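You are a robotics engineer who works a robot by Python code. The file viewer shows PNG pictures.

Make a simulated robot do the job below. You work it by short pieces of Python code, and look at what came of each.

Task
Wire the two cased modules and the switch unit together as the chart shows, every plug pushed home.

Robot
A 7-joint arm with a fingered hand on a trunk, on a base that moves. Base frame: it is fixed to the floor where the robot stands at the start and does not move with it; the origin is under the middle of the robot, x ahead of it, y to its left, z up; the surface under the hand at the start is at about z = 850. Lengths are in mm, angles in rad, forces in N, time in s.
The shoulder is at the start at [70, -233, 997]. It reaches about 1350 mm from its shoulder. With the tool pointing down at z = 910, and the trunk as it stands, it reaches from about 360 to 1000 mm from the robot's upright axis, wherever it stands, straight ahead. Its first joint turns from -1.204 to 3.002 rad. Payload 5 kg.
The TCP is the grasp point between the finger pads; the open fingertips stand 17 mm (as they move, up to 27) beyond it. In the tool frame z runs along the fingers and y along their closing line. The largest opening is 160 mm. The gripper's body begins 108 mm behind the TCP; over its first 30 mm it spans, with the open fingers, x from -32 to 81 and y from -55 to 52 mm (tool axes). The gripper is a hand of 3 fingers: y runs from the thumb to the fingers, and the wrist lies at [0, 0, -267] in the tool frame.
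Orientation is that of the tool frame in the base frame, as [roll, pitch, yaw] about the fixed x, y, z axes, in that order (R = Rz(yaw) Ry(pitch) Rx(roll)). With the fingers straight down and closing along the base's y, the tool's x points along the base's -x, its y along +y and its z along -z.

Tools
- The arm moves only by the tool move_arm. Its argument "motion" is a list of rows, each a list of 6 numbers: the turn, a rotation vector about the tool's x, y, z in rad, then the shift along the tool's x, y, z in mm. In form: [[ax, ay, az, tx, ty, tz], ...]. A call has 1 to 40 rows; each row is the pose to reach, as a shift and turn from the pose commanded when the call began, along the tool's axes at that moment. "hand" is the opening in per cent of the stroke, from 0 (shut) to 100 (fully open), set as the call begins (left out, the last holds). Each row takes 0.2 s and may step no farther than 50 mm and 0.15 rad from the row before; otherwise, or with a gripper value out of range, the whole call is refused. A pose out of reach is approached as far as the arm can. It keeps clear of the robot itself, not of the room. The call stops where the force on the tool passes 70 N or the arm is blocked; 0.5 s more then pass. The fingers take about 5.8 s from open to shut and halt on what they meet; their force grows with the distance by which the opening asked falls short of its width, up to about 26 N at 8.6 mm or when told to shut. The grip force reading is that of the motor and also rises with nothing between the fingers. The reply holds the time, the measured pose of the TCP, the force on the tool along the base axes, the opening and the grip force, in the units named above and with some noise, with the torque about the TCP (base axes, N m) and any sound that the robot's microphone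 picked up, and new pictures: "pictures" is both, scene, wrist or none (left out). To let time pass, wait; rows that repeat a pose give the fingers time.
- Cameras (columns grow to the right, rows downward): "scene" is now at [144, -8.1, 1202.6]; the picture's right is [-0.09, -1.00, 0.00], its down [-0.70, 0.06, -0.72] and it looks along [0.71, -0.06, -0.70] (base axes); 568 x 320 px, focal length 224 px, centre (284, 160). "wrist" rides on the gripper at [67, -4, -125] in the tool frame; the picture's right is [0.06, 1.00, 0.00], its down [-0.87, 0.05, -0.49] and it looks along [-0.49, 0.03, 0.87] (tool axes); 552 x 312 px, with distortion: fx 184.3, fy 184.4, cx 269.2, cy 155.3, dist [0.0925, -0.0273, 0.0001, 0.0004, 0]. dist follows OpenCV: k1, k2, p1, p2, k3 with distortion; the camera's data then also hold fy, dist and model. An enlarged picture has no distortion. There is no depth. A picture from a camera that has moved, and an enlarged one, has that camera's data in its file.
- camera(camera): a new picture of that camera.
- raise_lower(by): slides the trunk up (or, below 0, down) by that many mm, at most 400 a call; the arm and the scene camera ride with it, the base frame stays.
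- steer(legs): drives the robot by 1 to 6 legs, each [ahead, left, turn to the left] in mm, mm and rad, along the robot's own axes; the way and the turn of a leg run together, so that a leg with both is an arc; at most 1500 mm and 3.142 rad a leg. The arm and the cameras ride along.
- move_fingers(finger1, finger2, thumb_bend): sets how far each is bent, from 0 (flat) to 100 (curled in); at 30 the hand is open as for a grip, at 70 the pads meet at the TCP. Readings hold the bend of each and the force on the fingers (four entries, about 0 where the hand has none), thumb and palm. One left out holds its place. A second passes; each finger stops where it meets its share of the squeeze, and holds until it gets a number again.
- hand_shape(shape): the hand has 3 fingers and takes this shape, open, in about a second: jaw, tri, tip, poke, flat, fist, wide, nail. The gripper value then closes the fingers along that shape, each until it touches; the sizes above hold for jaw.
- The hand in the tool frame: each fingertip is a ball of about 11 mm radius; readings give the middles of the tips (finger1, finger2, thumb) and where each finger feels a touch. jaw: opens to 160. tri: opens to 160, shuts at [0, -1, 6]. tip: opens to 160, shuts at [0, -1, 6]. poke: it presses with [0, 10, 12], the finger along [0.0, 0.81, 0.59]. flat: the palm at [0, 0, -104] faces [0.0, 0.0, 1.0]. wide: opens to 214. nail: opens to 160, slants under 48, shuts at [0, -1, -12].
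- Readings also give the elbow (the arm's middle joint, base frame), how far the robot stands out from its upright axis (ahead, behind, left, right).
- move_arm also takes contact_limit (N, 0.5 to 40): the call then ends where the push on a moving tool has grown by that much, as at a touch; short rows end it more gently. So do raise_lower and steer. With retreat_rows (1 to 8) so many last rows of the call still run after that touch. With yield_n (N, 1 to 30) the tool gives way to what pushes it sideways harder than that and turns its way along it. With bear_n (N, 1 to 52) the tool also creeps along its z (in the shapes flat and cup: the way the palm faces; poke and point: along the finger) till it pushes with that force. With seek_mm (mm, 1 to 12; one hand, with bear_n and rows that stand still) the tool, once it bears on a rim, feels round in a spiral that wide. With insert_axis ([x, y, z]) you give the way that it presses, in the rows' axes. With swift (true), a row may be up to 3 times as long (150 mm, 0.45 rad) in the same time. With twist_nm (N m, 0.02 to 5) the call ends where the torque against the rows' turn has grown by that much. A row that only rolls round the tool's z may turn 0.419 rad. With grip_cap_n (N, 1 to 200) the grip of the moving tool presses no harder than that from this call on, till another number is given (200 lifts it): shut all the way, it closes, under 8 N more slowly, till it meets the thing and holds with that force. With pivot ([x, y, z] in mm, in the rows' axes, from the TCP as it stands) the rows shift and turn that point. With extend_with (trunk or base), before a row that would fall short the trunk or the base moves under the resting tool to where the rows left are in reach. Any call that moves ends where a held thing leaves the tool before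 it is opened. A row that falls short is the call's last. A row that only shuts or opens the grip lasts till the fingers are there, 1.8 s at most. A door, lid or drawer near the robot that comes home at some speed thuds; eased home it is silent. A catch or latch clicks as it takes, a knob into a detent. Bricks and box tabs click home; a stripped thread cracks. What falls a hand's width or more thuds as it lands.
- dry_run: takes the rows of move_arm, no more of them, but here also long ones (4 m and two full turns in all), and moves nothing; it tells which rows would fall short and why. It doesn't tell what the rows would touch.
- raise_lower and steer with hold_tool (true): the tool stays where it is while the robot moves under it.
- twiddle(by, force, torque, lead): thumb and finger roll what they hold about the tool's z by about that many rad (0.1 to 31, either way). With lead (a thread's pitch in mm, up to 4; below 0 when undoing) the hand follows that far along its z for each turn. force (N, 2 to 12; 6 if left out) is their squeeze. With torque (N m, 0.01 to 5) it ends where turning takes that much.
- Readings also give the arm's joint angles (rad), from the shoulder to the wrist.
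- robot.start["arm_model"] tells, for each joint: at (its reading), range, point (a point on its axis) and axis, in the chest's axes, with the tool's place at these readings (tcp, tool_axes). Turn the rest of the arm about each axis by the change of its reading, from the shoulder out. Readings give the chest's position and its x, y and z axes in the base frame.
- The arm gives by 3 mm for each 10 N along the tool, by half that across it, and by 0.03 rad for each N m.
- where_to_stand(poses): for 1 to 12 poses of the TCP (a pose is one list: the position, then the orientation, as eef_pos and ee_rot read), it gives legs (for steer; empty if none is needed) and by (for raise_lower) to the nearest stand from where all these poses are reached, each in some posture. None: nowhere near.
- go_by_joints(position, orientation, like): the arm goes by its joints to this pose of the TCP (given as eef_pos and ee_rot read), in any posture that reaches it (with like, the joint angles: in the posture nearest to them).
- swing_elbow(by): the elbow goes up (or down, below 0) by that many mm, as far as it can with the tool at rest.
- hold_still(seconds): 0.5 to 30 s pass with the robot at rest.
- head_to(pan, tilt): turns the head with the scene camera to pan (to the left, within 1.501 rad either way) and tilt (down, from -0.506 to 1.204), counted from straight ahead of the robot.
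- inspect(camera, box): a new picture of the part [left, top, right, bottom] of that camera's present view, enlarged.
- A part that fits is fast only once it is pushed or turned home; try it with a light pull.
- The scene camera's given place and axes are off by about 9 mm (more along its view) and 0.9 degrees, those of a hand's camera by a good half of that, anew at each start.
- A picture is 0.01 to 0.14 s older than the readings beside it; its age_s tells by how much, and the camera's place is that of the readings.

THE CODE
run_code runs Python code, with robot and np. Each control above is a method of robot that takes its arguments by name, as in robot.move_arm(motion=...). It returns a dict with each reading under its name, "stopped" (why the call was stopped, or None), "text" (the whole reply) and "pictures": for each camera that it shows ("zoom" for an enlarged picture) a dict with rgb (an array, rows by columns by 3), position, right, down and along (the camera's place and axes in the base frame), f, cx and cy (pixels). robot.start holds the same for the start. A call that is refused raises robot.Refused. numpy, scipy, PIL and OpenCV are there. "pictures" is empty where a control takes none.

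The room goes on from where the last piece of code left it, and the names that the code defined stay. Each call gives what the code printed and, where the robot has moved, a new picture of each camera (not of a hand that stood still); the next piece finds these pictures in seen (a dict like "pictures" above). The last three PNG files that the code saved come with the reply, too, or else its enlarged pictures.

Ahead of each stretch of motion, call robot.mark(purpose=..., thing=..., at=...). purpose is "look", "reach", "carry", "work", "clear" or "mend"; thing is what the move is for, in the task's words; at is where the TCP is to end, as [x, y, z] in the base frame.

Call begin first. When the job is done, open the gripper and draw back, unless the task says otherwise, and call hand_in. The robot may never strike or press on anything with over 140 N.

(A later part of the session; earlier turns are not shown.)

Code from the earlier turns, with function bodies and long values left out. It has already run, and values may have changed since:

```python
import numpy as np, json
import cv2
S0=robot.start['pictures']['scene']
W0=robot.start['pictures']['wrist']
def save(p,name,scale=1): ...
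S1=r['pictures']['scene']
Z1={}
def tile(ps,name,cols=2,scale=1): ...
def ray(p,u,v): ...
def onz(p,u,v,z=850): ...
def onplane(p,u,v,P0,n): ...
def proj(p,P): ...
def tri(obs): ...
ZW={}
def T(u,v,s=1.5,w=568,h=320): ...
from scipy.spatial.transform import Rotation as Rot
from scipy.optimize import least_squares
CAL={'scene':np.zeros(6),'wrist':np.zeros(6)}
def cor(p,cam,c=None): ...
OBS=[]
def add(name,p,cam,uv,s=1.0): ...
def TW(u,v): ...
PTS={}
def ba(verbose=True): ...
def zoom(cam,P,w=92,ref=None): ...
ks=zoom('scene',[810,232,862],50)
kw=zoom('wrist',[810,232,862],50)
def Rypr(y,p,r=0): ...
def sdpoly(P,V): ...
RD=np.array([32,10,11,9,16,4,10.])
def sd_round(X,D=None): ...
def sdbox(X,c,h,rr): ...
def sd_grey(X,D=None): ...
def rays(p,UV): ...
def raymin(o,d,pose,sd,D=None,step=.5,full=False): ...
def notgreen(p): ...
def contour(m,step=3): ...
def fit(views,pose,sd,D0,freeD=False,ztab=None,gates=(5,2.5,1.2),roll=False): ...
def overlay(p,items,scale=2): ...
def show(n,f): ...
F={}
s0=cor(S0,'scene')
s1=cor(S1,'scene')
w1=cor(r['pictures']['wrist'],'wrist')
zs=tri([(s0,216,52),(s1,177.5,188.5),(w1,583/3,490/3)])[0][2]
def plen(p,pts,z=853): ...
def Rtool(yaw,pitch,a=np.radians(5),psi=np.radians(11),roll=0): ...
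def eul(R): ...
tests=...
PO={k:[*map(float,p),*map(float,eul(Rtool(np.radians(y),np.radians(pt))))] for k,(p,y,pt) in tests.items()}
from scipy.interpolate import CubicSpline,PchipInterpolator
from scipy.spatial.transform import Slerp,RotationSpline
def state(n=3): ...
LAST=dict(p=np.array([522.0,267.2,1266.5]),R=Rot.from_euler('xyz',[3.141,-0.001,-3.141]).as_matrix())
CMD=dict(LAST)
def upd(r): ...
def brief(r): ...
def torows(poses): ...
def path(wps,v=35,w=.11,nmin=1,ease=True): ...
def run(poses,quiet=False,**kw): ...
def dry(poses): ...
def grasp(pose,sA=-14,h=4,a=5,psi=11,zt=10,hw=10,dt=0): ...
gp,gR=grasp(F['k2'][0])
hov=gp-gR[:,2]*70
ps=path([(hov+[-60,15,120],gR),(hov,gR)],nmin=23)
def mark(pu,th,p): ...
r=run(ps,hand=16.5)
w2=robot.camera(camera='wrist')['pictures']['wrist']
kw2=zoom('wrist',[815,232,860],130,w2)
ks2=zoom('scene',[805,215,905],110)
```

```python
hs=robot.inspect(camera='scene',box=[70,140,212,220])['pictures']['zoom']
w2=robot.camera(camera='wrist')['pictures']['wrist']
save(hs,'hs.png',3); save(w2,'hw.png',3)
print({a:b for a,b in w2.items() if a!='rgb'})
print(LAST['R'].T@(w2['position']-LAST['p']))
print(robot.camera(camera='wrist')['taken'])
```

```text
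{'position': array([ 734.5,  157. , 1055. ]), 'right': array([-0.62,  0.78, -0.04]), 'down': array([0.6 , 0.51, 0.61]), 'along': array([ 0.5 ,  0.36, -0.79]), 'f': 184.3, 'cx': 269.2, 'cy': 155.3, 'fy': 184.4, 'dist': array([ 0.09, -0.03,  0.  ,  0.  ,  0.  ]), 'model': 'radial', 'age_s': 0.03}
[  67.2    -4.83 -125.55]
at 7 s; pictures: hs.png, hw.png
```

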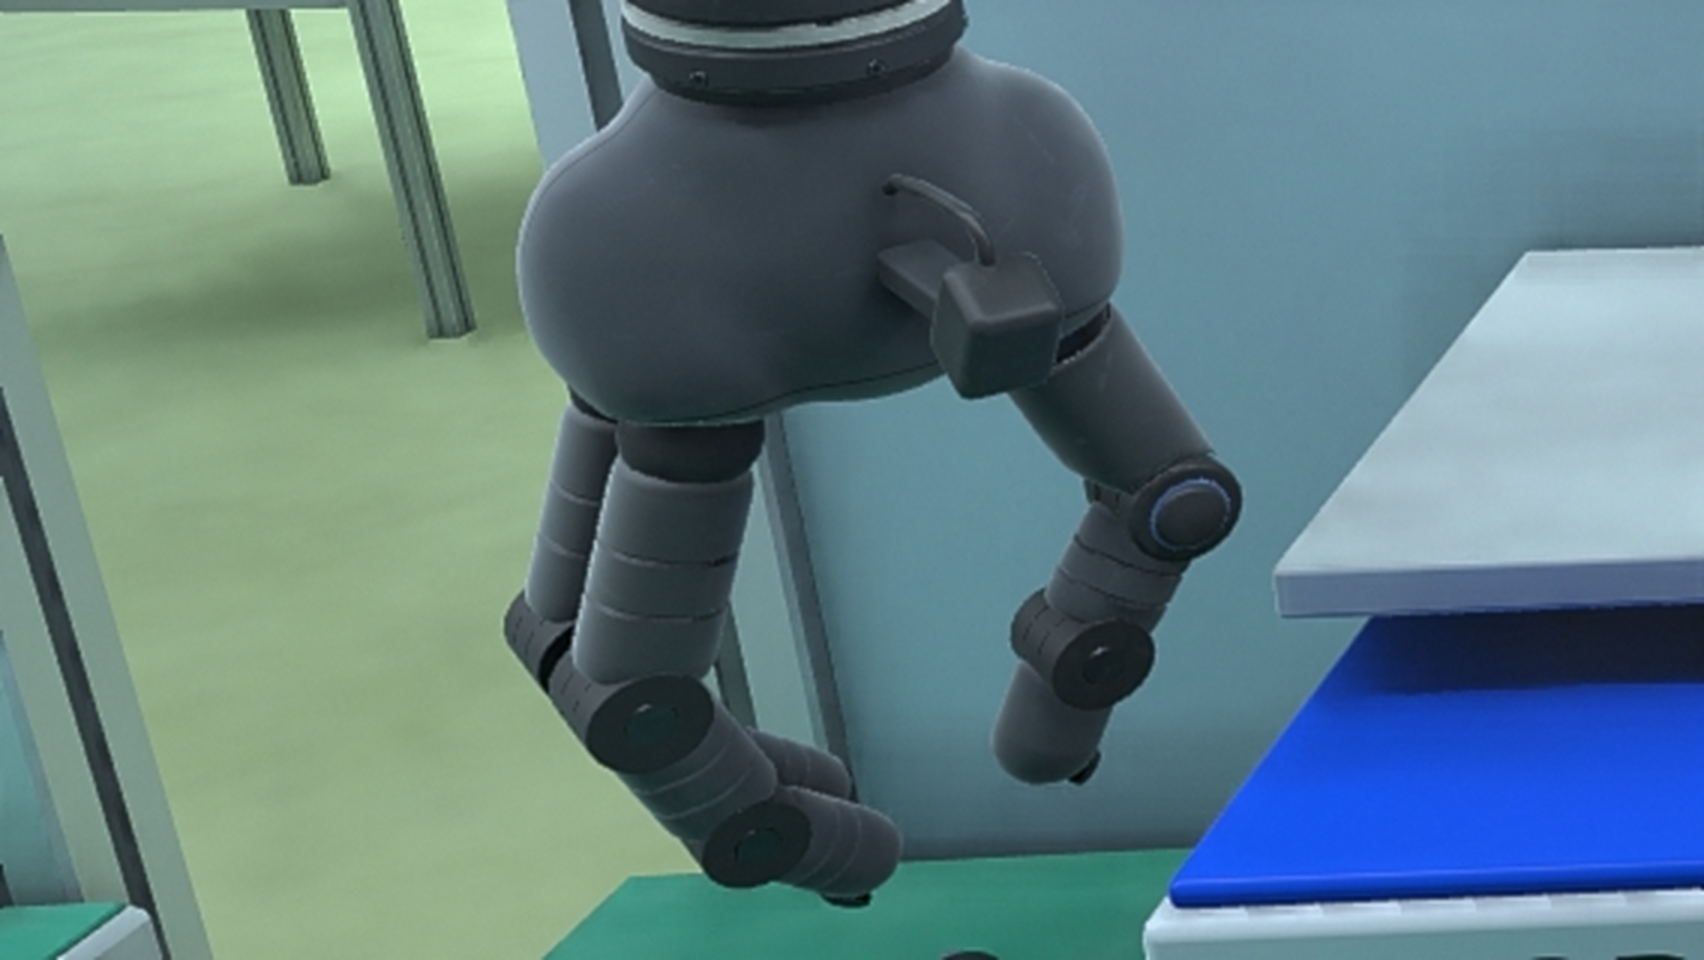

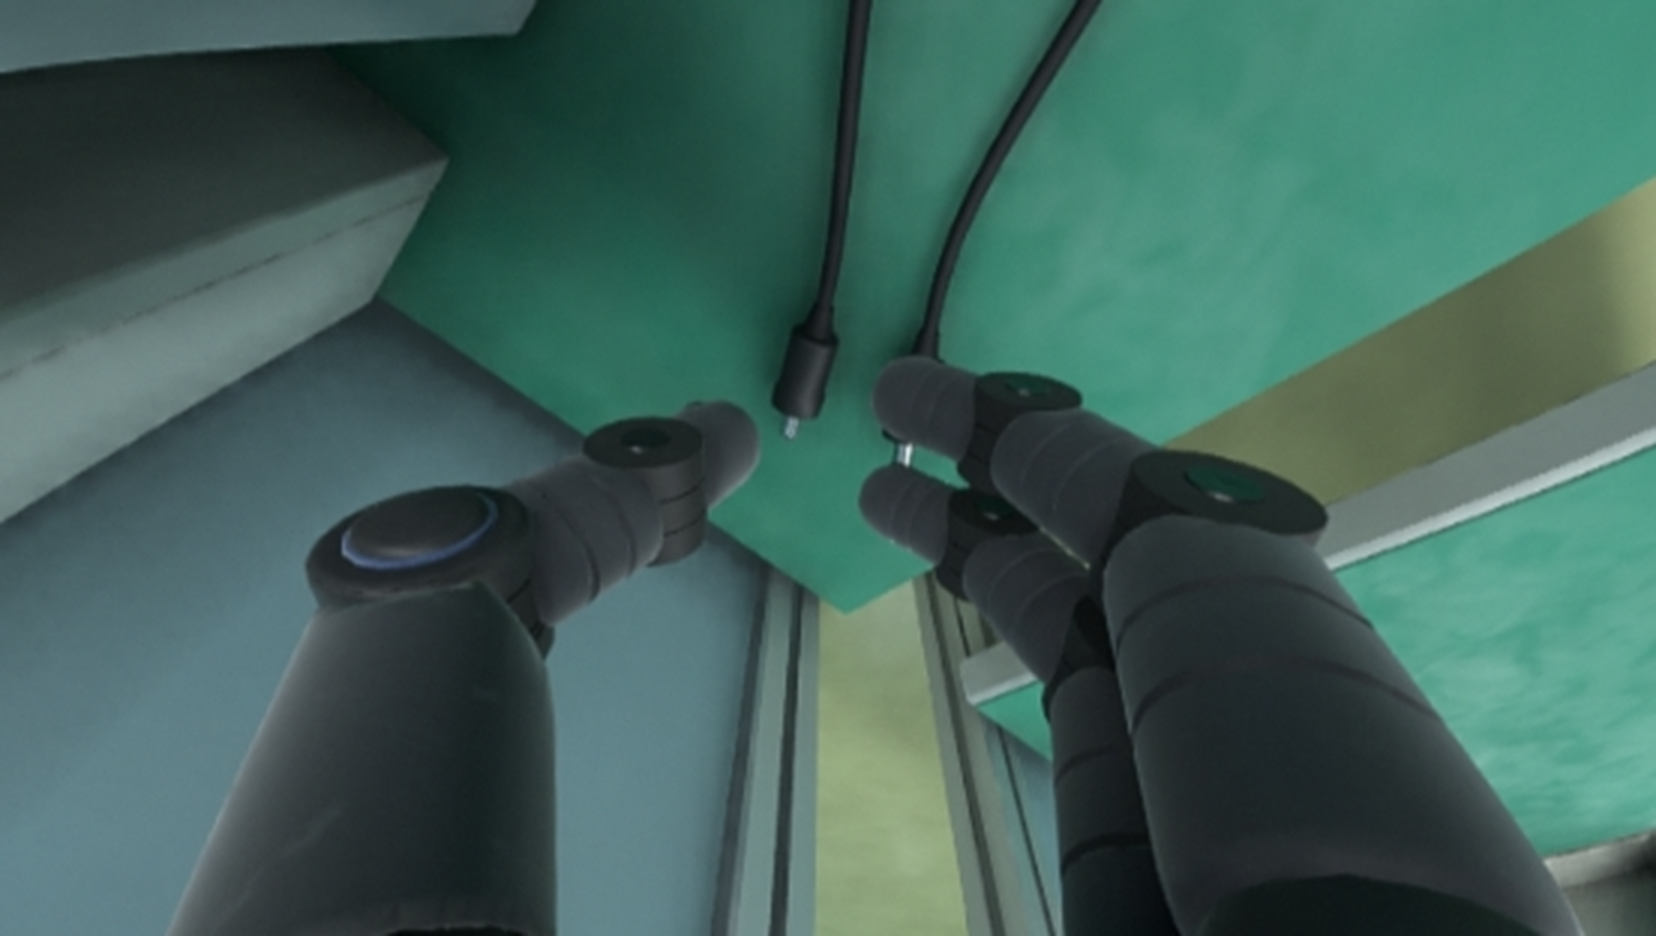

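```python
KNOWN={}
def toolpose(pw):
    # tool pose from a wrist picture's nominal camera data
    Rc=np.array([pw['right'],pw['down'],pw['along']],float).T
    R=Rc@RCT.T; U,_,Vt=np.linalg.svd(R); R=U@Vt
    return np.array(pw['position'])-R@PCT,R
Rs0=Rot.from_euler('xyz',robot.start['ee_rot']).as_matrix()
RCT=Rs0.T@np.array([W0['right'],W0['down'],W0['along']]).T; PCT=Rs0.T@(W0['position']-np.array(robot.start['eef_pos'])); print(PCT)
tp,tR=toolpose(w2); print(tp,tp-CMD['p'])
for n,a,b in [('h_f1m',(652,720),(1226,483)),('h_f1d',(757,841),(1028,391)),('h_tm',(1193,515),(420,527)),('h_td',(1103,663),(645,438)),('h_f1',(855,849),(918,400)),('h_t',(1041,735),(720,441))]:
    add(n,hs,'scene',np.array(a)/3,1); add(n,w2,'wrist',np.array(b)/3,1)
    PTS[n]=tri([(cor(hs,'scene'),a[0]/3,a[1]/3),(cor(w2,'wrist'),b[0]/3,b[1]/3)])[0]
    print(n,tR.T@(PTS[n]-tp))
add('h_f2',w2,'wrist',np.array((895,500))/3,1)
ft=np.array(LAST['r']['fingertips'])
for n,k in [('h_f1',0),('h_f2',1),('h_t',2)]: KNOWN[n]=(tp+tR@ft[k],.7); PTS[n]=KNOWN[n][0]
add('k2tail',kw2,'wrist',(477/2,105/2),2);add('k2tail',ks,'scene',(800/2,367/2),3);add('k2tail',kw,'wrist',(367/2,(867-640)/2),2)
add('k2tip',kw2,'wrist',(375/2,455/2),2);add('k2tip',kw,'wrist',(504/2,(1149-640)/2),2)
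add('k1tail',kw2,'wrist',(775/2,180/2),3)
def ba(verbose=True):
    names=sorted({o[0] for o in OBS}); X0=[]
    for n in names:
        if n in PTS: X0.append(PTS[n]); continue
        o=[x for x in OBS if x[0]==n][0]; X0.append(onz(o[1],*o[3],870))
    x0=np.r_[CAL['scene'],CAL['wrist'],850.,np.ravel(X0)]
    def res(x):
        c={'scene':x[:6],'wrist':x[6:12]}; P=dict(zip(names,x[13:].reshape(-1,3))); r=[]; cc={}
        for n,p,cam,uv,s in OBS:
            if id(p) not in cc: cc[id(p)]=cor(p,cam,c[cam])
            r+=list((proj(cc[id(p)],P[n])-uv)/s)
        r+=list(x[:6]/np.array([4,4,8,.009,.009,.009]))+list(x[6:12]/np.array([2.5,2.5,4,.005,.005,.005]))
        r.append((x[12]-TAB[0])/TAB[1])
        for n in names:
            if n[1:] in('bl','br'): r.append((P[n][2]-x[12])/1)
            if n in KNOWN: r+=list((P[n]-KNOWN[n][0])/KNOWN[n][1])
        return np.array(r)
    s=least_squares(res,x0,x_scale='jac',loss='soft_l1'); x=s.x
    CAL['scene']=x[:6];CAL['wrist']=x[6:12]; PTS.update(zip(names,x[13:].reshape(-1,3)))
    print('cost',s.cost,'table',x[12]); print(x[:3],np.degrees(x[3:6]),x[6:9],np.degrees(x[9:12]))
    if verbose:
        for n in names: print(n,PTS[n])
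    e=s.fun[:2*len(OBS)].reshape(-1,2)
    print('large',[(OBS[i][0],OBS[i][2],e[i].round(1)) for i in range(len(OBS)) if abs(e[i]).max()>1.3])
    return s
TAB=[850,5]
s=ba()
for n in PTS:
    if n[:2]=='h_': print(n,tR.T@(PTS[n]-tp))
```

```text
[  66.4    -4.19 -124.2 ]
[803.3  205.53 942.02] [-1.    1.33  1.96]
h_f1m [ 26.52  56.23 -51.11]
h_f1d [ 24.29  42.76 -11.8 ]
h_tm [  7.78 -63.04 -46.25]
h_td [ 10.35 -36.39 -15.82]
h_f1 [14.78 23.75  5.53]
h_t [  0.21 -23.69   4.64]
cost 12.30850138775276 table 848.9062821095883
[-0.19 -6.25 -6.34] [-0.2   0.32 -0.54] [-2.42 -2.07  2.65] [-0.26  0.27  0.2 ]
Abl [630.29 114.9  849.12]
Abr [ 596.55 -101.39  848.72]
Ad [622.87  76.98 903.32]
Am [600.76 -61.98 903.25]
Ap [611.88   7.4  903.23]
Bbl [ 534.86 -339.45  848.91]
Bbr [ 498.86 -552.34  848.86]
Bd [ 506.26 -518.42  900.61]
Bm [ 518.28 -448.89  900.58]
Bp [ 530.43 -379.66  899.98]
Sbl [ 635.43 -174.01  848.91]
Sbr [ 613.8  -331.51  848.88]
Sm [ 627.94 -212.45  902.72]
Sp [ 617.59 -292.65  902.38]
h_f1 [778.34 216.66 933.09]
h_f1d [756.84 225.41 948.47]
h_f1m [741.85 233.18 986.36]
h_f2 [802.71 233.52 937.41]
h_t [817.54 185.18 937.52]
h_td [811.41 167.45 958.35]
h_tm [821.23 145.03 991.27]
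k1tail [782.68 240.91 855.97]
k1tip [827.39 269.55 870.74]
k2tail [799.21 203.66 857.07]
k2tip [849.52 225.66 859.48]
large [('Abr', 'wrist', array([-1.7,  0.2])), ('k1tail', 'wrist', array([-0.1,  1.8])), ('h_f1', 'scene', array([-2.4, -0.2]))]
h_f1m [ 27.48  56.33 -50.78]
h_f1d [ 25.39  42.58 -11.69]
h_tm [ 12.45 -61.43 -49.78]
h_td [ 12.59 -36.41 -17.28]
h_f1 [15.24 23.63  6.  ]
h_t [  0.68 -24.69   5.23]
h_f2 [-14.71  23.46   6.15]
at 7 s; pictures: none, as the robot has not moved
```

```python
def avgpose(ps):
    out={}
    for k in('position','right','down','along'): out[k]=np.mean([p[k] for p in ps],0)
    return out
def snap(cam,n=4):
    ps=[robot.camera(camera=cam)['pictures'][cam] for _ in range(n)]
    p=dict(ps[-1]); p.update(avgpose(ps)); p['sd']=np.std([q['position'] for q in ps],0); return p
def zm(cam,P,w,ref):
    z=dict(zoom(cam,P,w,ref)); z.update({k:ref[k] for k in('position','right','down','along')}); return z
wa=snap('wrist',6); print(wa['position'],wa['sd'],w2['position'],kw2['position'])
sa=snap('scene',4); print(sa['position'],sa['sd'],hs['position'])
def notgreen(p,th=.2):
    im=cv2.GaussianBlur(np.ascontiguousarray(p['rgb']).astype(np.float32),(3,3),0)
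    g=(im[...,1]-im[...,0])/(im[...,1]+im[...,0]+5); b=im[...,1]-im[...,2]
    return cv2.morphologyEx((~((g>th)&(b>-2))).astype(np.uint8),cv2.MORPH_OPEN,np.ones((3,3),np.uint8))
vs=[cor(ks,'scene'),cor(kw,'wrist'),cor(kw2,'wrist')]
V=[(p,contour(notgreen(p,.27))) for p in vs]
F['k2']=fit(V,F['k2'][0],sd_round,RD,True); show('k2',F['k2'])
F['k1']=fit(V[:2],F['k1'][0],sd_round,RD,True); show('k1',F['k1'])
tile([overlay(p,[(F[k][0],'r') for k in('k1','k2')],1.5) for p in vs]+[np.dstack([notgreen(vs[2],.27)*255]*3)],'ov.png')
```

```text
[ 734.5  157.  1055. ] [0. 0. 0.] [ 734.5  157.  1055. ] [ 734.5  157.  1055. ]
[ 158.   -27.2 1249.2] [0. 0. 0.] [ 158.   -27.2 1249.2]
k2 [837.07 220.57 860.13] [23.44  1.88 -0.  ] [29.37  8.6   9.46  6.95 15.42  3.03 11.36] 0.36 [98, 116, 144]
k1 [817.41 262.62 864.98] [31.33 11.23  0.  ] [29.41  8.79  9.73  7.36 16.39  3.25 11.14] 0.31 [115, 125]
at 7 s; pictures: ov.png
```

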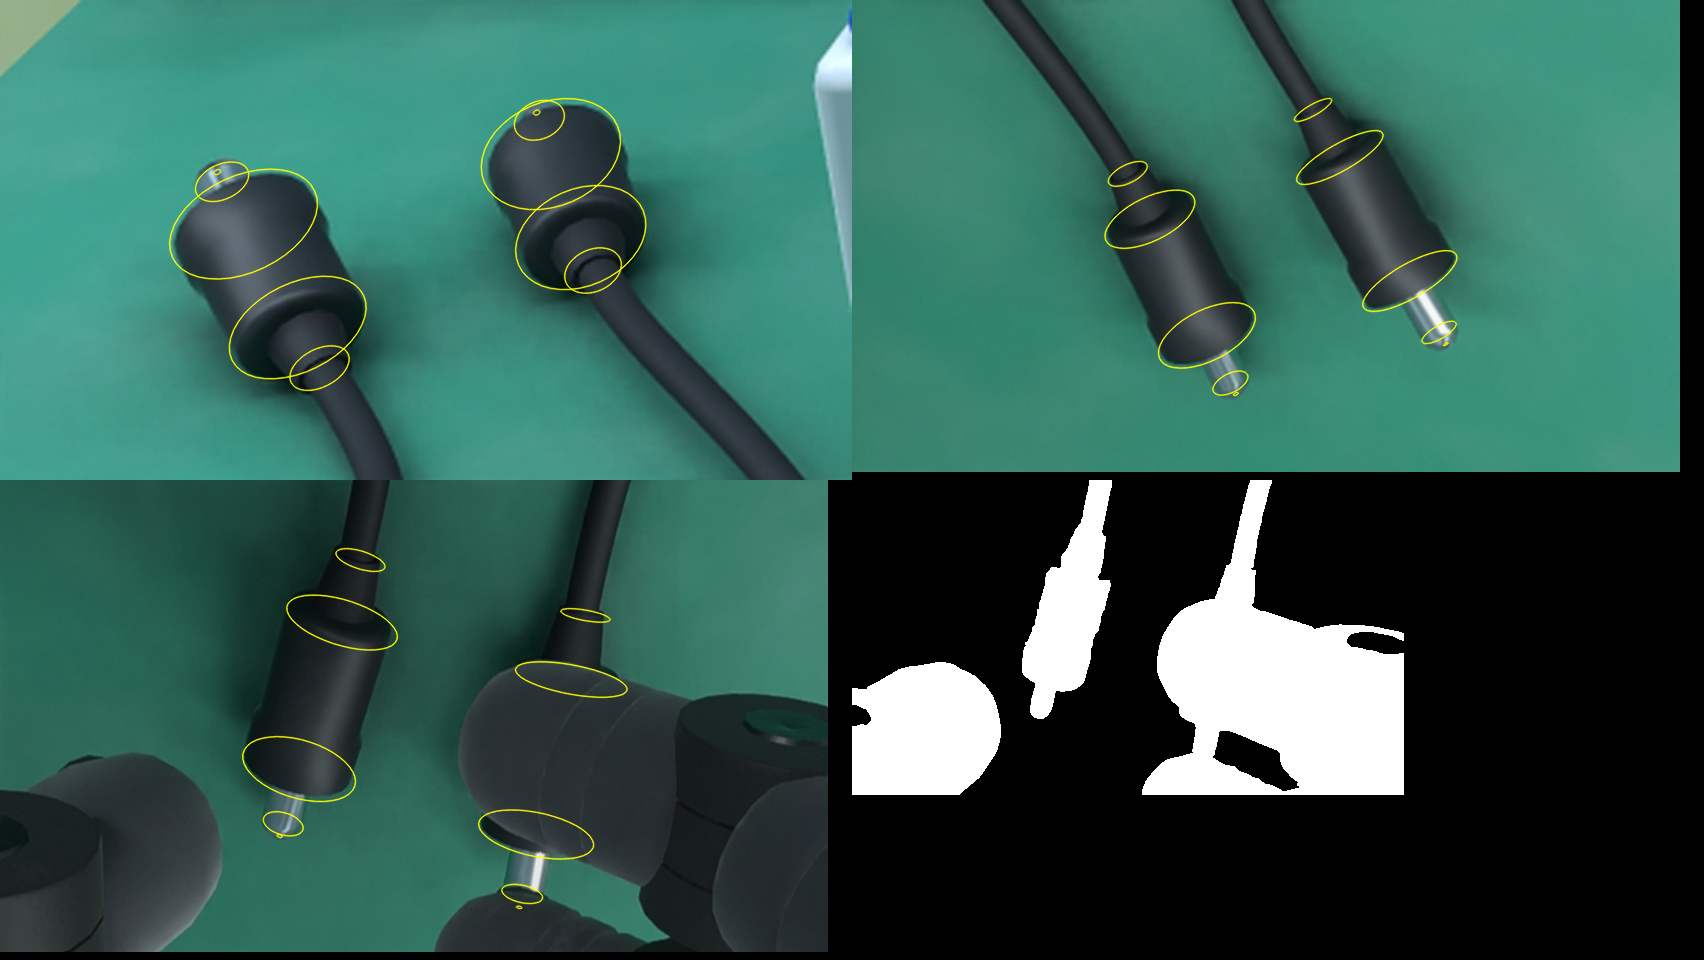

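```python
RD=np.array([30.5,9.5,10.4,7.5,16,3.6,11.])
def handspheres(gap=27,tips=None):
    d=(gap-27)/2; S=[]
    def cap(a,b,r1,r2,n,tag):
        for t in np.linspace(0,1,n): S.append((*(np.array(a,float)*(1-t)+np.array(b,float)*t),r1*(1-t)+r2*t,tag))
    for k,x in enumerate((15,-15)):
        t=np.array(tips[k]) if tips is not None else np.array([x,23.7+d,6]); e=t[1]-23.7
        j1=[x,42.6+.8*e,-11.7+.2*e]; j2=[x,56.3+.4*e,-50.8]
        cap(t,j1,11,11.5,5,k); cap(j1,j2,11.5,14,6,k); cap(j2,[x*1.2,38,-108],14,16,6,k)
    t=np.array(tips[2]) if tips is not None else np.array([0,-25.2-d,5]); e=t[1]+25.2
    j1=[0,-36.4+.8*e,-17.3]; j2=[0,-61.4+.5*e,-49.8]
    cap(t,j1,11,12,5,2); cap(j1,j2,12,15,6,2); cap(j2,[0,-35,-108],15,18,6,2)
    for z in(-125,-145): cap([0,-25,z],[0,25,z],34,34,4,3)
    cap([0,0,-167],[0,0,-300],42,55,6,3); cap([30,-4,-135],[70,-4,-135],12,20,4,4)
    return np.array(S)
def mkbox(a,b,depth,z0,z1):
    a=np.array(a[:2],float);b=np.array(b[:2],float); e=(a-b)/np.linalg.norm(a-b); n=np.array([e[1],-e[0]])
    R=np.array([[*n,0],[*e,0],[0,0,1]]).T; return (np.r_[(a+b)/2+n*depth/2,(z0+z1)/2],R,np.array([depth/2,np.linalg.norm(a-b)/2,(z1-z0)/2]))
def boxes():
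    return dict(A=mkbox(PTS['Abl'],PTS['Abr'],170,849,992),S=mkbox(PTS['Sbl'],PTS['Sbr'],150,849,988),B=mkbox(PTS['Bbl'],PTS['Bbr'],170,849,992),shelf=mkbox([697,104],[609,-616],230,1012,1026),chart=mkbox([717,-31],[650,-452],100,1024,1300))
def clear(p,R,gap=27,plugs={},table=849):
    S=handspheres(gap); X=p+S[:,:3]@R.T; out={}
    for n,(c,Rb,h) in boxes().items():
        d=sdbox((X-c)@Rb,0,h,0)-S[:,3]; out[n]=(round(float(d.min()),1),int(S[d.argmin(),4]))
    for n,(pose,kind) in plugs.items():
        d=(sd_round if kind=='r' else sd_grey)((X-pose[:3])@Rypr(*pose[3:]))-S[:,3]
        out[n]=[round(float(d[S[:,4]==k].min()),1) for k in range(3)]
    d=X[:,2]-S[:,3]-table; out['table']=[round(float(d[S[:,4]==k].min()),1) for k in range(3)]
    return {k:v for k,v in out.items() if min(v[:1] if isinstance(v,tuple) else v)<60}
def grasp(pose,sA=-12.5,h=4,a=5,psi=11,roll=0,hw=9.5,dt=0):
    Rp=Rypr(pose[3],pose[4],np.radians(roll)); R=Rtool(pose[3],pose[4],np.radians(a),np.radians(psi),np.radians(roll))
    g=(2*(hw+11)-15*np.sin(np.radians(psi)))/np.cos(np.radians(psi))
    A=pose[:3]+Rp@np.array([sA,hw+11+dt,h])
    return A-R@np.array([-15,g/2-.7,6]),R
PL={k:(F[k][0],'r') for k in('k1','k2')}
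for roll in(6,8,10):
  for h in(3,4):
    gp,gR=grasp(F['k2'][0],roll=roll,h=h,dt=-2.5); print(roll,h,gp,clear(gp,gR,27,PL))
```

```text
6 3 [816.33 207.15 866.96] {'A': (29.3, 4), 'shelf': (32.8, 4), 'k1': [5.4, -2.3, 51.0], 'k2': [1.9, 2.6, 7.7], 'table': [0.9, 5.0, 0.0]}
6 4 [816.34 207.04 867.95] {'A': (29.2, 4), 'shelf': (32.3, 4), 'k1': [6.2, -1.6, 51.1], 'k2': [2.0, 2.7, 7.8], 'table': [1.9, 6.0, 1.0]}
8 3 [816.44 206.91 866.81] {'A': (25.4, 4), 'shelf': (29.8, 4), 'k1': [6.3, -1.2, 51.0], 'k2': [1.9, 2.6, 7.7], 'table': [1.5, 5.8, -1.0]}
8 4 [816.47 206.76 867.8 ] {'A': (25.2, 4), 'shelf': (29.2, 4), 'k1': [7.1, -0.4, 51.1], 'k2': [2.0, 2.7, 7.8], 'table': [2.5, 6.8, 0.0]}
10 3 [816.55 206.67 866.66] {'A': (21.5, 4), 'shelf': (27.1, 4), 'k1': [7.2, -0.1, 51.0], 'k2': [1.9, 2.6, 7.7], 'table': [2.1, 6.5, -2.0]}
10 4 [816.59 206.5  867.64] {'A': (21.4, 4), 'shelf': (26.4, 4), 'k1': [8.0, 0.8, 51.1], 'k2': [2.0, 2.7, 7.8], 'table': [3.0, 7.5, -1.0]}
at 7 s; pictures: none, as the robot has not moved
```

```python
PCS=[PCT.copy(),LAST['R'].T@(w2['position']-LAST['p'])]; RCS=[RCT.copy(),LAST['R'].T@np.array([w2['right'],w2['down'],w2['along']]).T]
def sync(learn=True,setcmd=True):
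    global PCT,RCT,WP,SP,TP,TR
    WP=robot.camera(camera='wrist')['pictures']['wrist']; SP=robot.camera(camera='scene')['pictures']['scene']
    if learn:
        PCS.append(LAST['R'].T@(WP['position']-LAST['p'])); RCS.append(LAST['R'].T@np.array([WP['right'],WP['down'],WP['along']]).T)
    PCT=np.median(PCS+[np.array([67,-4,-125.])],0); RCT=Rot.from_matrix(RCS).mean().as_matrix()
    TP,TR=toolpose(WP); print('tool',TP,'-cmd',TP-CMD['p'],np.degrees(Rot.from_matrix(TR@CMD['R'].T).as_rotvec()))
    if setcmd: CMD.update(p=TP.copy(),R=TR.copy())
sync(False)
gp,gR=grasp(F['k2'][0],roll=8,h=4,dt=-2.5)
pre=gp+np.array([0,0,10.])
ps=path([(gp+[-2,-1,32],gR),(pre,gR)],v=15)
for p,R in ps[-3:]: print(clear(p,R,27,PL))
r=run(ps); sync()
za=zm('wrist',F['k2'][0][:3]-[14,6,0],150,WP); zb=zm('scene',[815,225,870],70,SP)
tile([overlay(cor(za,'wrist'),list(PL.values())),overlay(cor(zb,'scene'),list(PL.values()))],'a.png',1)
```

```text
tool [803.91 206.03 941.38] -cmd [-0.39  1.82  1.32] [-0.1   0.01 -0.07]
{'A': (29.2, 4), 'shelf': (23.1, 4), 'k1': [20.1, 14.9, 55.1], 'k2': [15.4, 16.8, 16.8], 'table': [25.9, 30.2, 23.4]}
{'A': (26.4, 4), 'shelf': (24.6, 4), 'k1': [14.1, 8.0, 52.5], 'k2': [8.5, 9.4, 11.2], 'table': [15.8, 20.1, 13.4]}
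{'A': (25.9, 4), 'shelf': (25.6, 4), 'k1': [12.6, 6.1, 51.9], 'k2': [6.3, 7.4, 9.7], 'table': [12.5, 16.8, 10.0]}
t 8.4 stop: None pos [816.4, 203.9, 877.9] F [0.5, 0.2, 0.0] T [-0.01, 0.0, -0.02] gap 27.6 grip 0.0
  ff [0.1, 0.1, 0.1, 0.0, 0.1, 0.0] tips [[15.1, 23.8, 6.0], [-14.7, 23.7, 6.1], [0.9, -25.7, 5.3]] bend [63.0, 63.0, 63.0] q [2.26, 0.0, -2.168, 1.459, -0.815, 0.698, 1.009]
  > joints allow a turn about the tool's z of: [2.269, -4.363]
  meas-cmd [-0.07 -2.86  0.1 ] [ 0.29  0.11 -0.04]
tool [817.68 205.15 878.1 ] -cmd [ 1.21 -1.61  0.3 ] [ 0.35  0.03 -0.05]
at 8 s; pictures: scene, wrist, a.png
```

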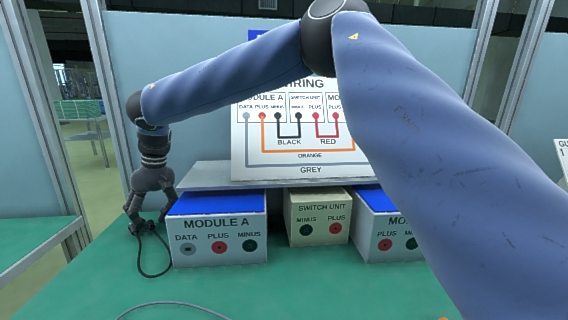

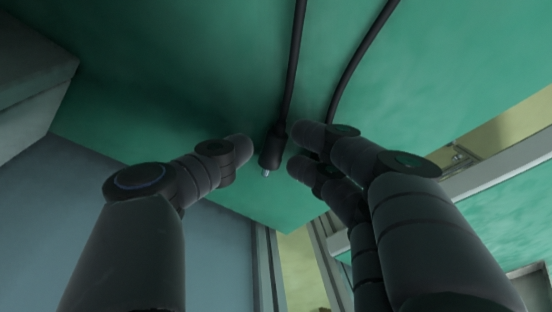

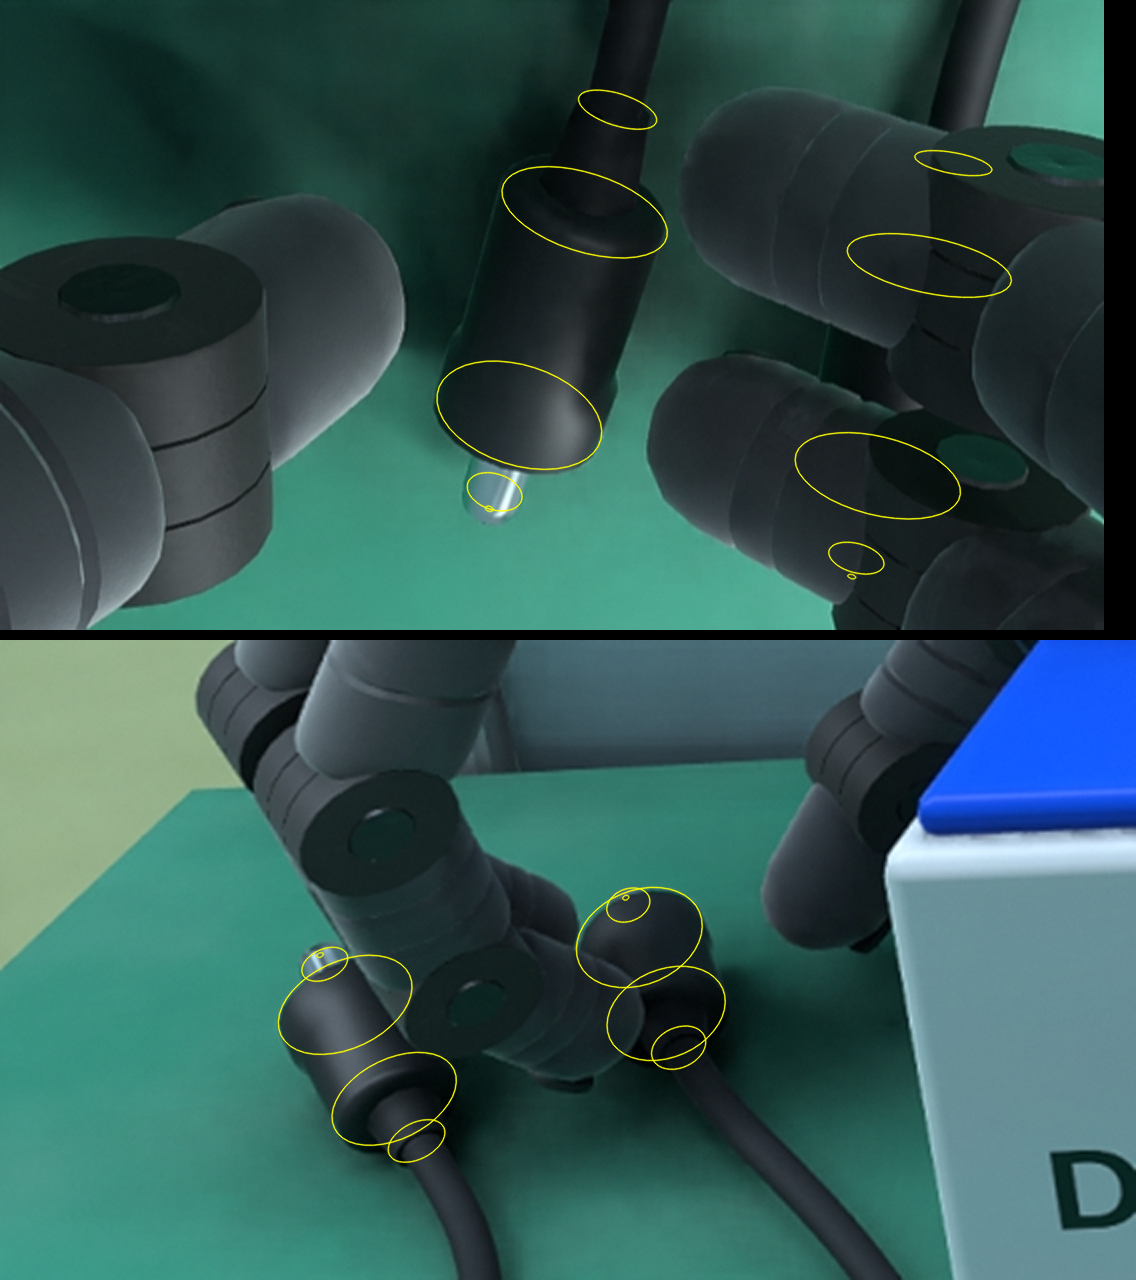

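```python
def zm(cam,P,w,ref=None): return cor(zoom(cam,P,w,ref),cam)
sync(False)
mark('reach','first plug of the black lead',gp)
r=run([(CMD['p']+(gp+[0,0,-1]-CMD['p'])*k/5,gR) for k in range(1,6)],contact_limit=3)
sync()
print(clear(TP,TR,27,PL))
za=zm('wrist',F['k2'][0][:3]-[14,6,0],150,WP); zb=zm('scene',[815,225,870],70,SP)
tile([overlay(za,list(PL.values())),overlay(zb,list(PL.values()))],'a.png',1)
```

```text
tool [817.68 205.15 878.1 ] -cmd [0. 0. 0.] [0. 0. 0.]
t 9.7 stop: stopped in row 4: the force on the tool changed by as much as was asked; the commanded pose now lies on the row's line, as far along as the tool got pos [814.4, 206.0, 871.9] F [0.3, -0.2, 1.6] T [0.01, 0.02, -0.04] gap 27.6 grip 0.0
  ff [0.1, 0.0, 0.0, 0.0, 1.0, 0.0] tips [[15.1, 23.8, 6.0], [-14.7, 23.7, 6.1], [0.4, -25.4, 4.5]] bend [63.0, 63.0, 63.0] q [2.255, -0.007, -2.168, 1.457, -0.82, 0.695, 1.009]
  > touch: [-, -, [7.2, -28.6, 18.7]]
  > joints allow a turn about the tool's z of: [2.269, -4.363]
  > stopped in row 4: the force on the tool changed by as much as was asked; the commanded pose now lies on the row's line, as far along as the tool got
  meas-cmd [0. 0. 0.] [0. 0. 0.]
tool [815.22 207.03 872.21] -cmd [0.82 1.03 0.31] [ 0.1  -0.04 -0.04]
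{'A': (25.9, 4), 'shelf': (27.9, 4), 'k1': [9.2, 1.8, 50.4], 'k2': [4.2, 5.0, 7.6], 'table': [6.9, 11.1, 4.5]}
at 10 s; pictures: scene, wrist, a.png
```

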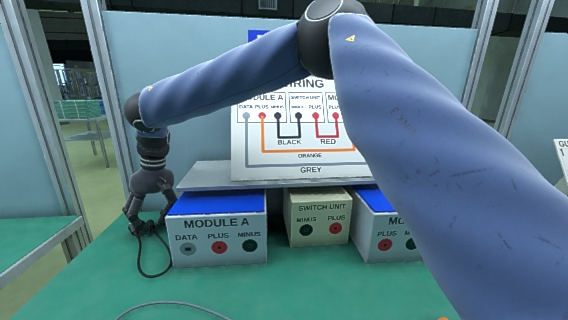

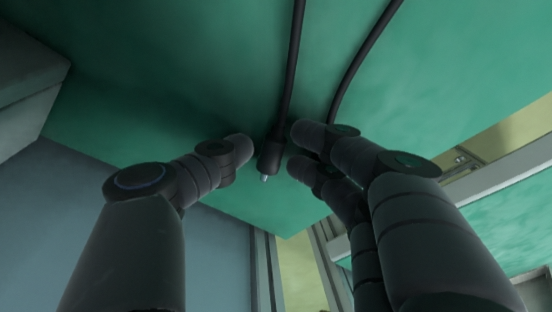

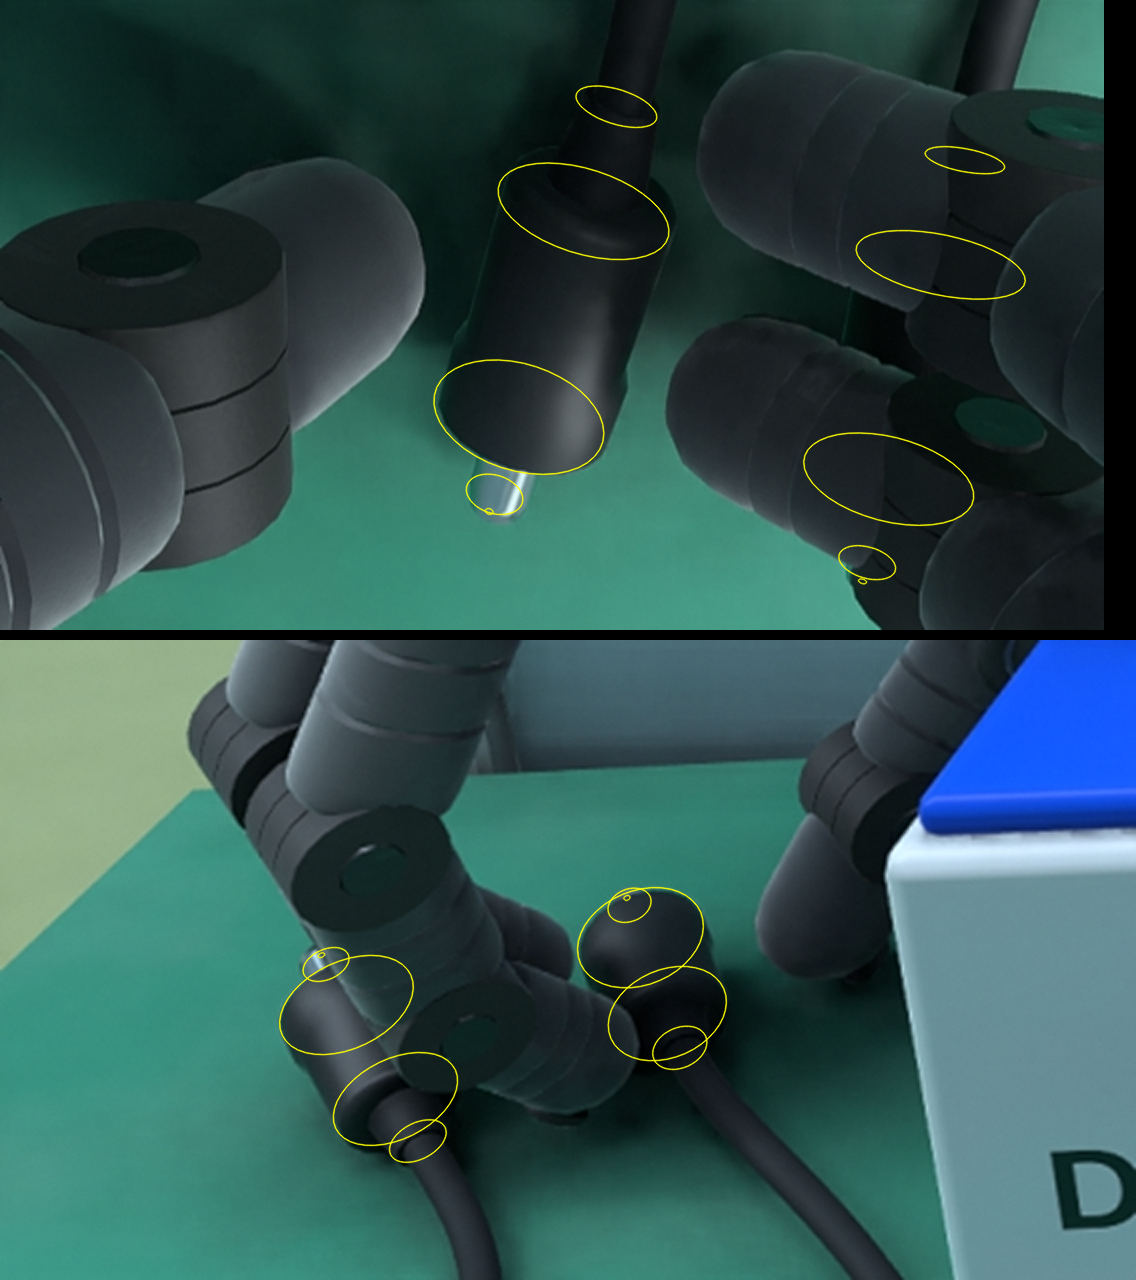

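```python
print('table',TP+TR@np.array([7.2,-28.6,18.7]))
_hs=handspheres
def handspheres(gap=27,tips=None):
    S=_hs(gap,tips); N=[]
    for k in range(3):
        t=S[S[:,4]==k][0,:3]
        for dx in(-6.5,6.5): N.append((*(t+[dx,-1.9 if k<2 else -3.0,13.8]),.5,k))
    return np.vstack([S,N])
for roll,h,dt in[(2,6,0),(2,5.5,0),(1,5.5,-1),(2,5.5,-1)]:
    gp,gR=grasp(F['k2'][0],roll=roll,h=h,dt=dt); print(roll,h,gp,clear(gp,gR,20,PL))
gp,gR=grasp(F['k2'][0],roll=2,h=5.5,dt=0)
r=run(path([(gp,gR)],nmin=3),hand=12.5,quiet=True); brief(r)
r=run([(gp,gR)]*3,hand=0)
sync()
za=zm('wrist',F['k2'][0][:3]-[14,6,0],150,WP); zb=zm('scene',[815,225,870],70,SP)
tile([overlay(za,list(PL.values())),overlay(zb,list(PL.values()))],'a.png',1)
```

```text
table [826.38 182.88 849.59]
2 6 [815.06 209.79 870.31] {'A': (39.3, 4), 'shelf': (40.5, 4), 'k1': [6.3, -1.7, 45.2], 'k2': [1.2, 2.2, 2.5], 'table': [-1.3, 2.4, 1.1]}
2 5.5 [815.07 209.82 869.81] {'A': (39.3, 4), 'shelf': (40.7, 4), 'k1': [6.0, -2.0, 45.2], 'k2': [1.1, 2.1, 2.3], 'table': [-1.8, 1.9, 0.6]}
1 5.5 [815.39 209.07 869.81] {'A': (40.5, 4), 'shelf': (41.8, 4), 'k1': [6.3, -1.9, 46.1], 'k2': [0.2, 1.2, 3.3], 'table': [-2.1, 1.6, 1.0]}
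2 5.5 [815.47 208.9  869.77] {'A': (38.4, 4), 'shelf': (39.9, 4), 'k1': [6.7, -1.3, 46.1], 'k2': [0.2, 1.2, 3.3], 'table': [-1.8, 1.9, 0.5]}
t 11.0 stop: None pos [815.2, 209.2, 871.4] F [0.3, 0.5, 1.3] T [0.01, 0.0, 0.02] gap 16.5 grip 1.9
  ff [0.3, 0.7, 0.0, 0.0, 1.2, 0.1] tips [[15.0, 18.1, 6.2], [-15.1, 17.7, 5.9], [-0.8, -18.3, 4.1]] bend [67.0, 67.0, 66.0] q [2.286, -0.075, -2.199, 1.443, -0.866, 0.684, 0.997]
  > touch: [[15.4, 7.7, 9.0], [-14.5, 11.1, 7.9], [-1.6, -8.6, 7.0]]
  > joints allow a turn about the tool's z of: [2.269, -4.189]
  meas-cmd [ 0.13 -0.62  1.59] [ 0.01 -0.3   0.33]
t 12.1 stop: None pos [815.1, 209.3, 871.4] F [-1.0, -0.3, 1.0] T [-0.03, 0.01, -0.02] gap 13.4 grip 17.9
  ff [4.7, 6.5, 0.0, 0.0, 11.6, 0.0] tips [[15.4, 16.3, 6.2], [-13.9, 16.8, 6.4], [0.0, -15.8, 3.7]] bend [68.0, 67.0, 67.0] q [2.286, -0.075, -2.199, 1.443, -0.866, 0.684, 0.997]
  > mean force: [0.18, 0.24, 1.21]
  > touch: [[14.7, 7.8, 8.3], [-13.5, 8.3, 8.0], [-1.4, -6.6, 6.6]]
  > joints allow a turn about the tool's z of: [2.269, -4.189]
  meas-cmd [ 0.03 -0.52  1.59] [ 0.01 -0.3   0.33]
tool [815.12 209.44 870.79] -cmd [ 0.05 -0.37  0.98] [ 0.03 -0.31  0.33]
at 12 s; pictures: scene, wrist, a.png
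```

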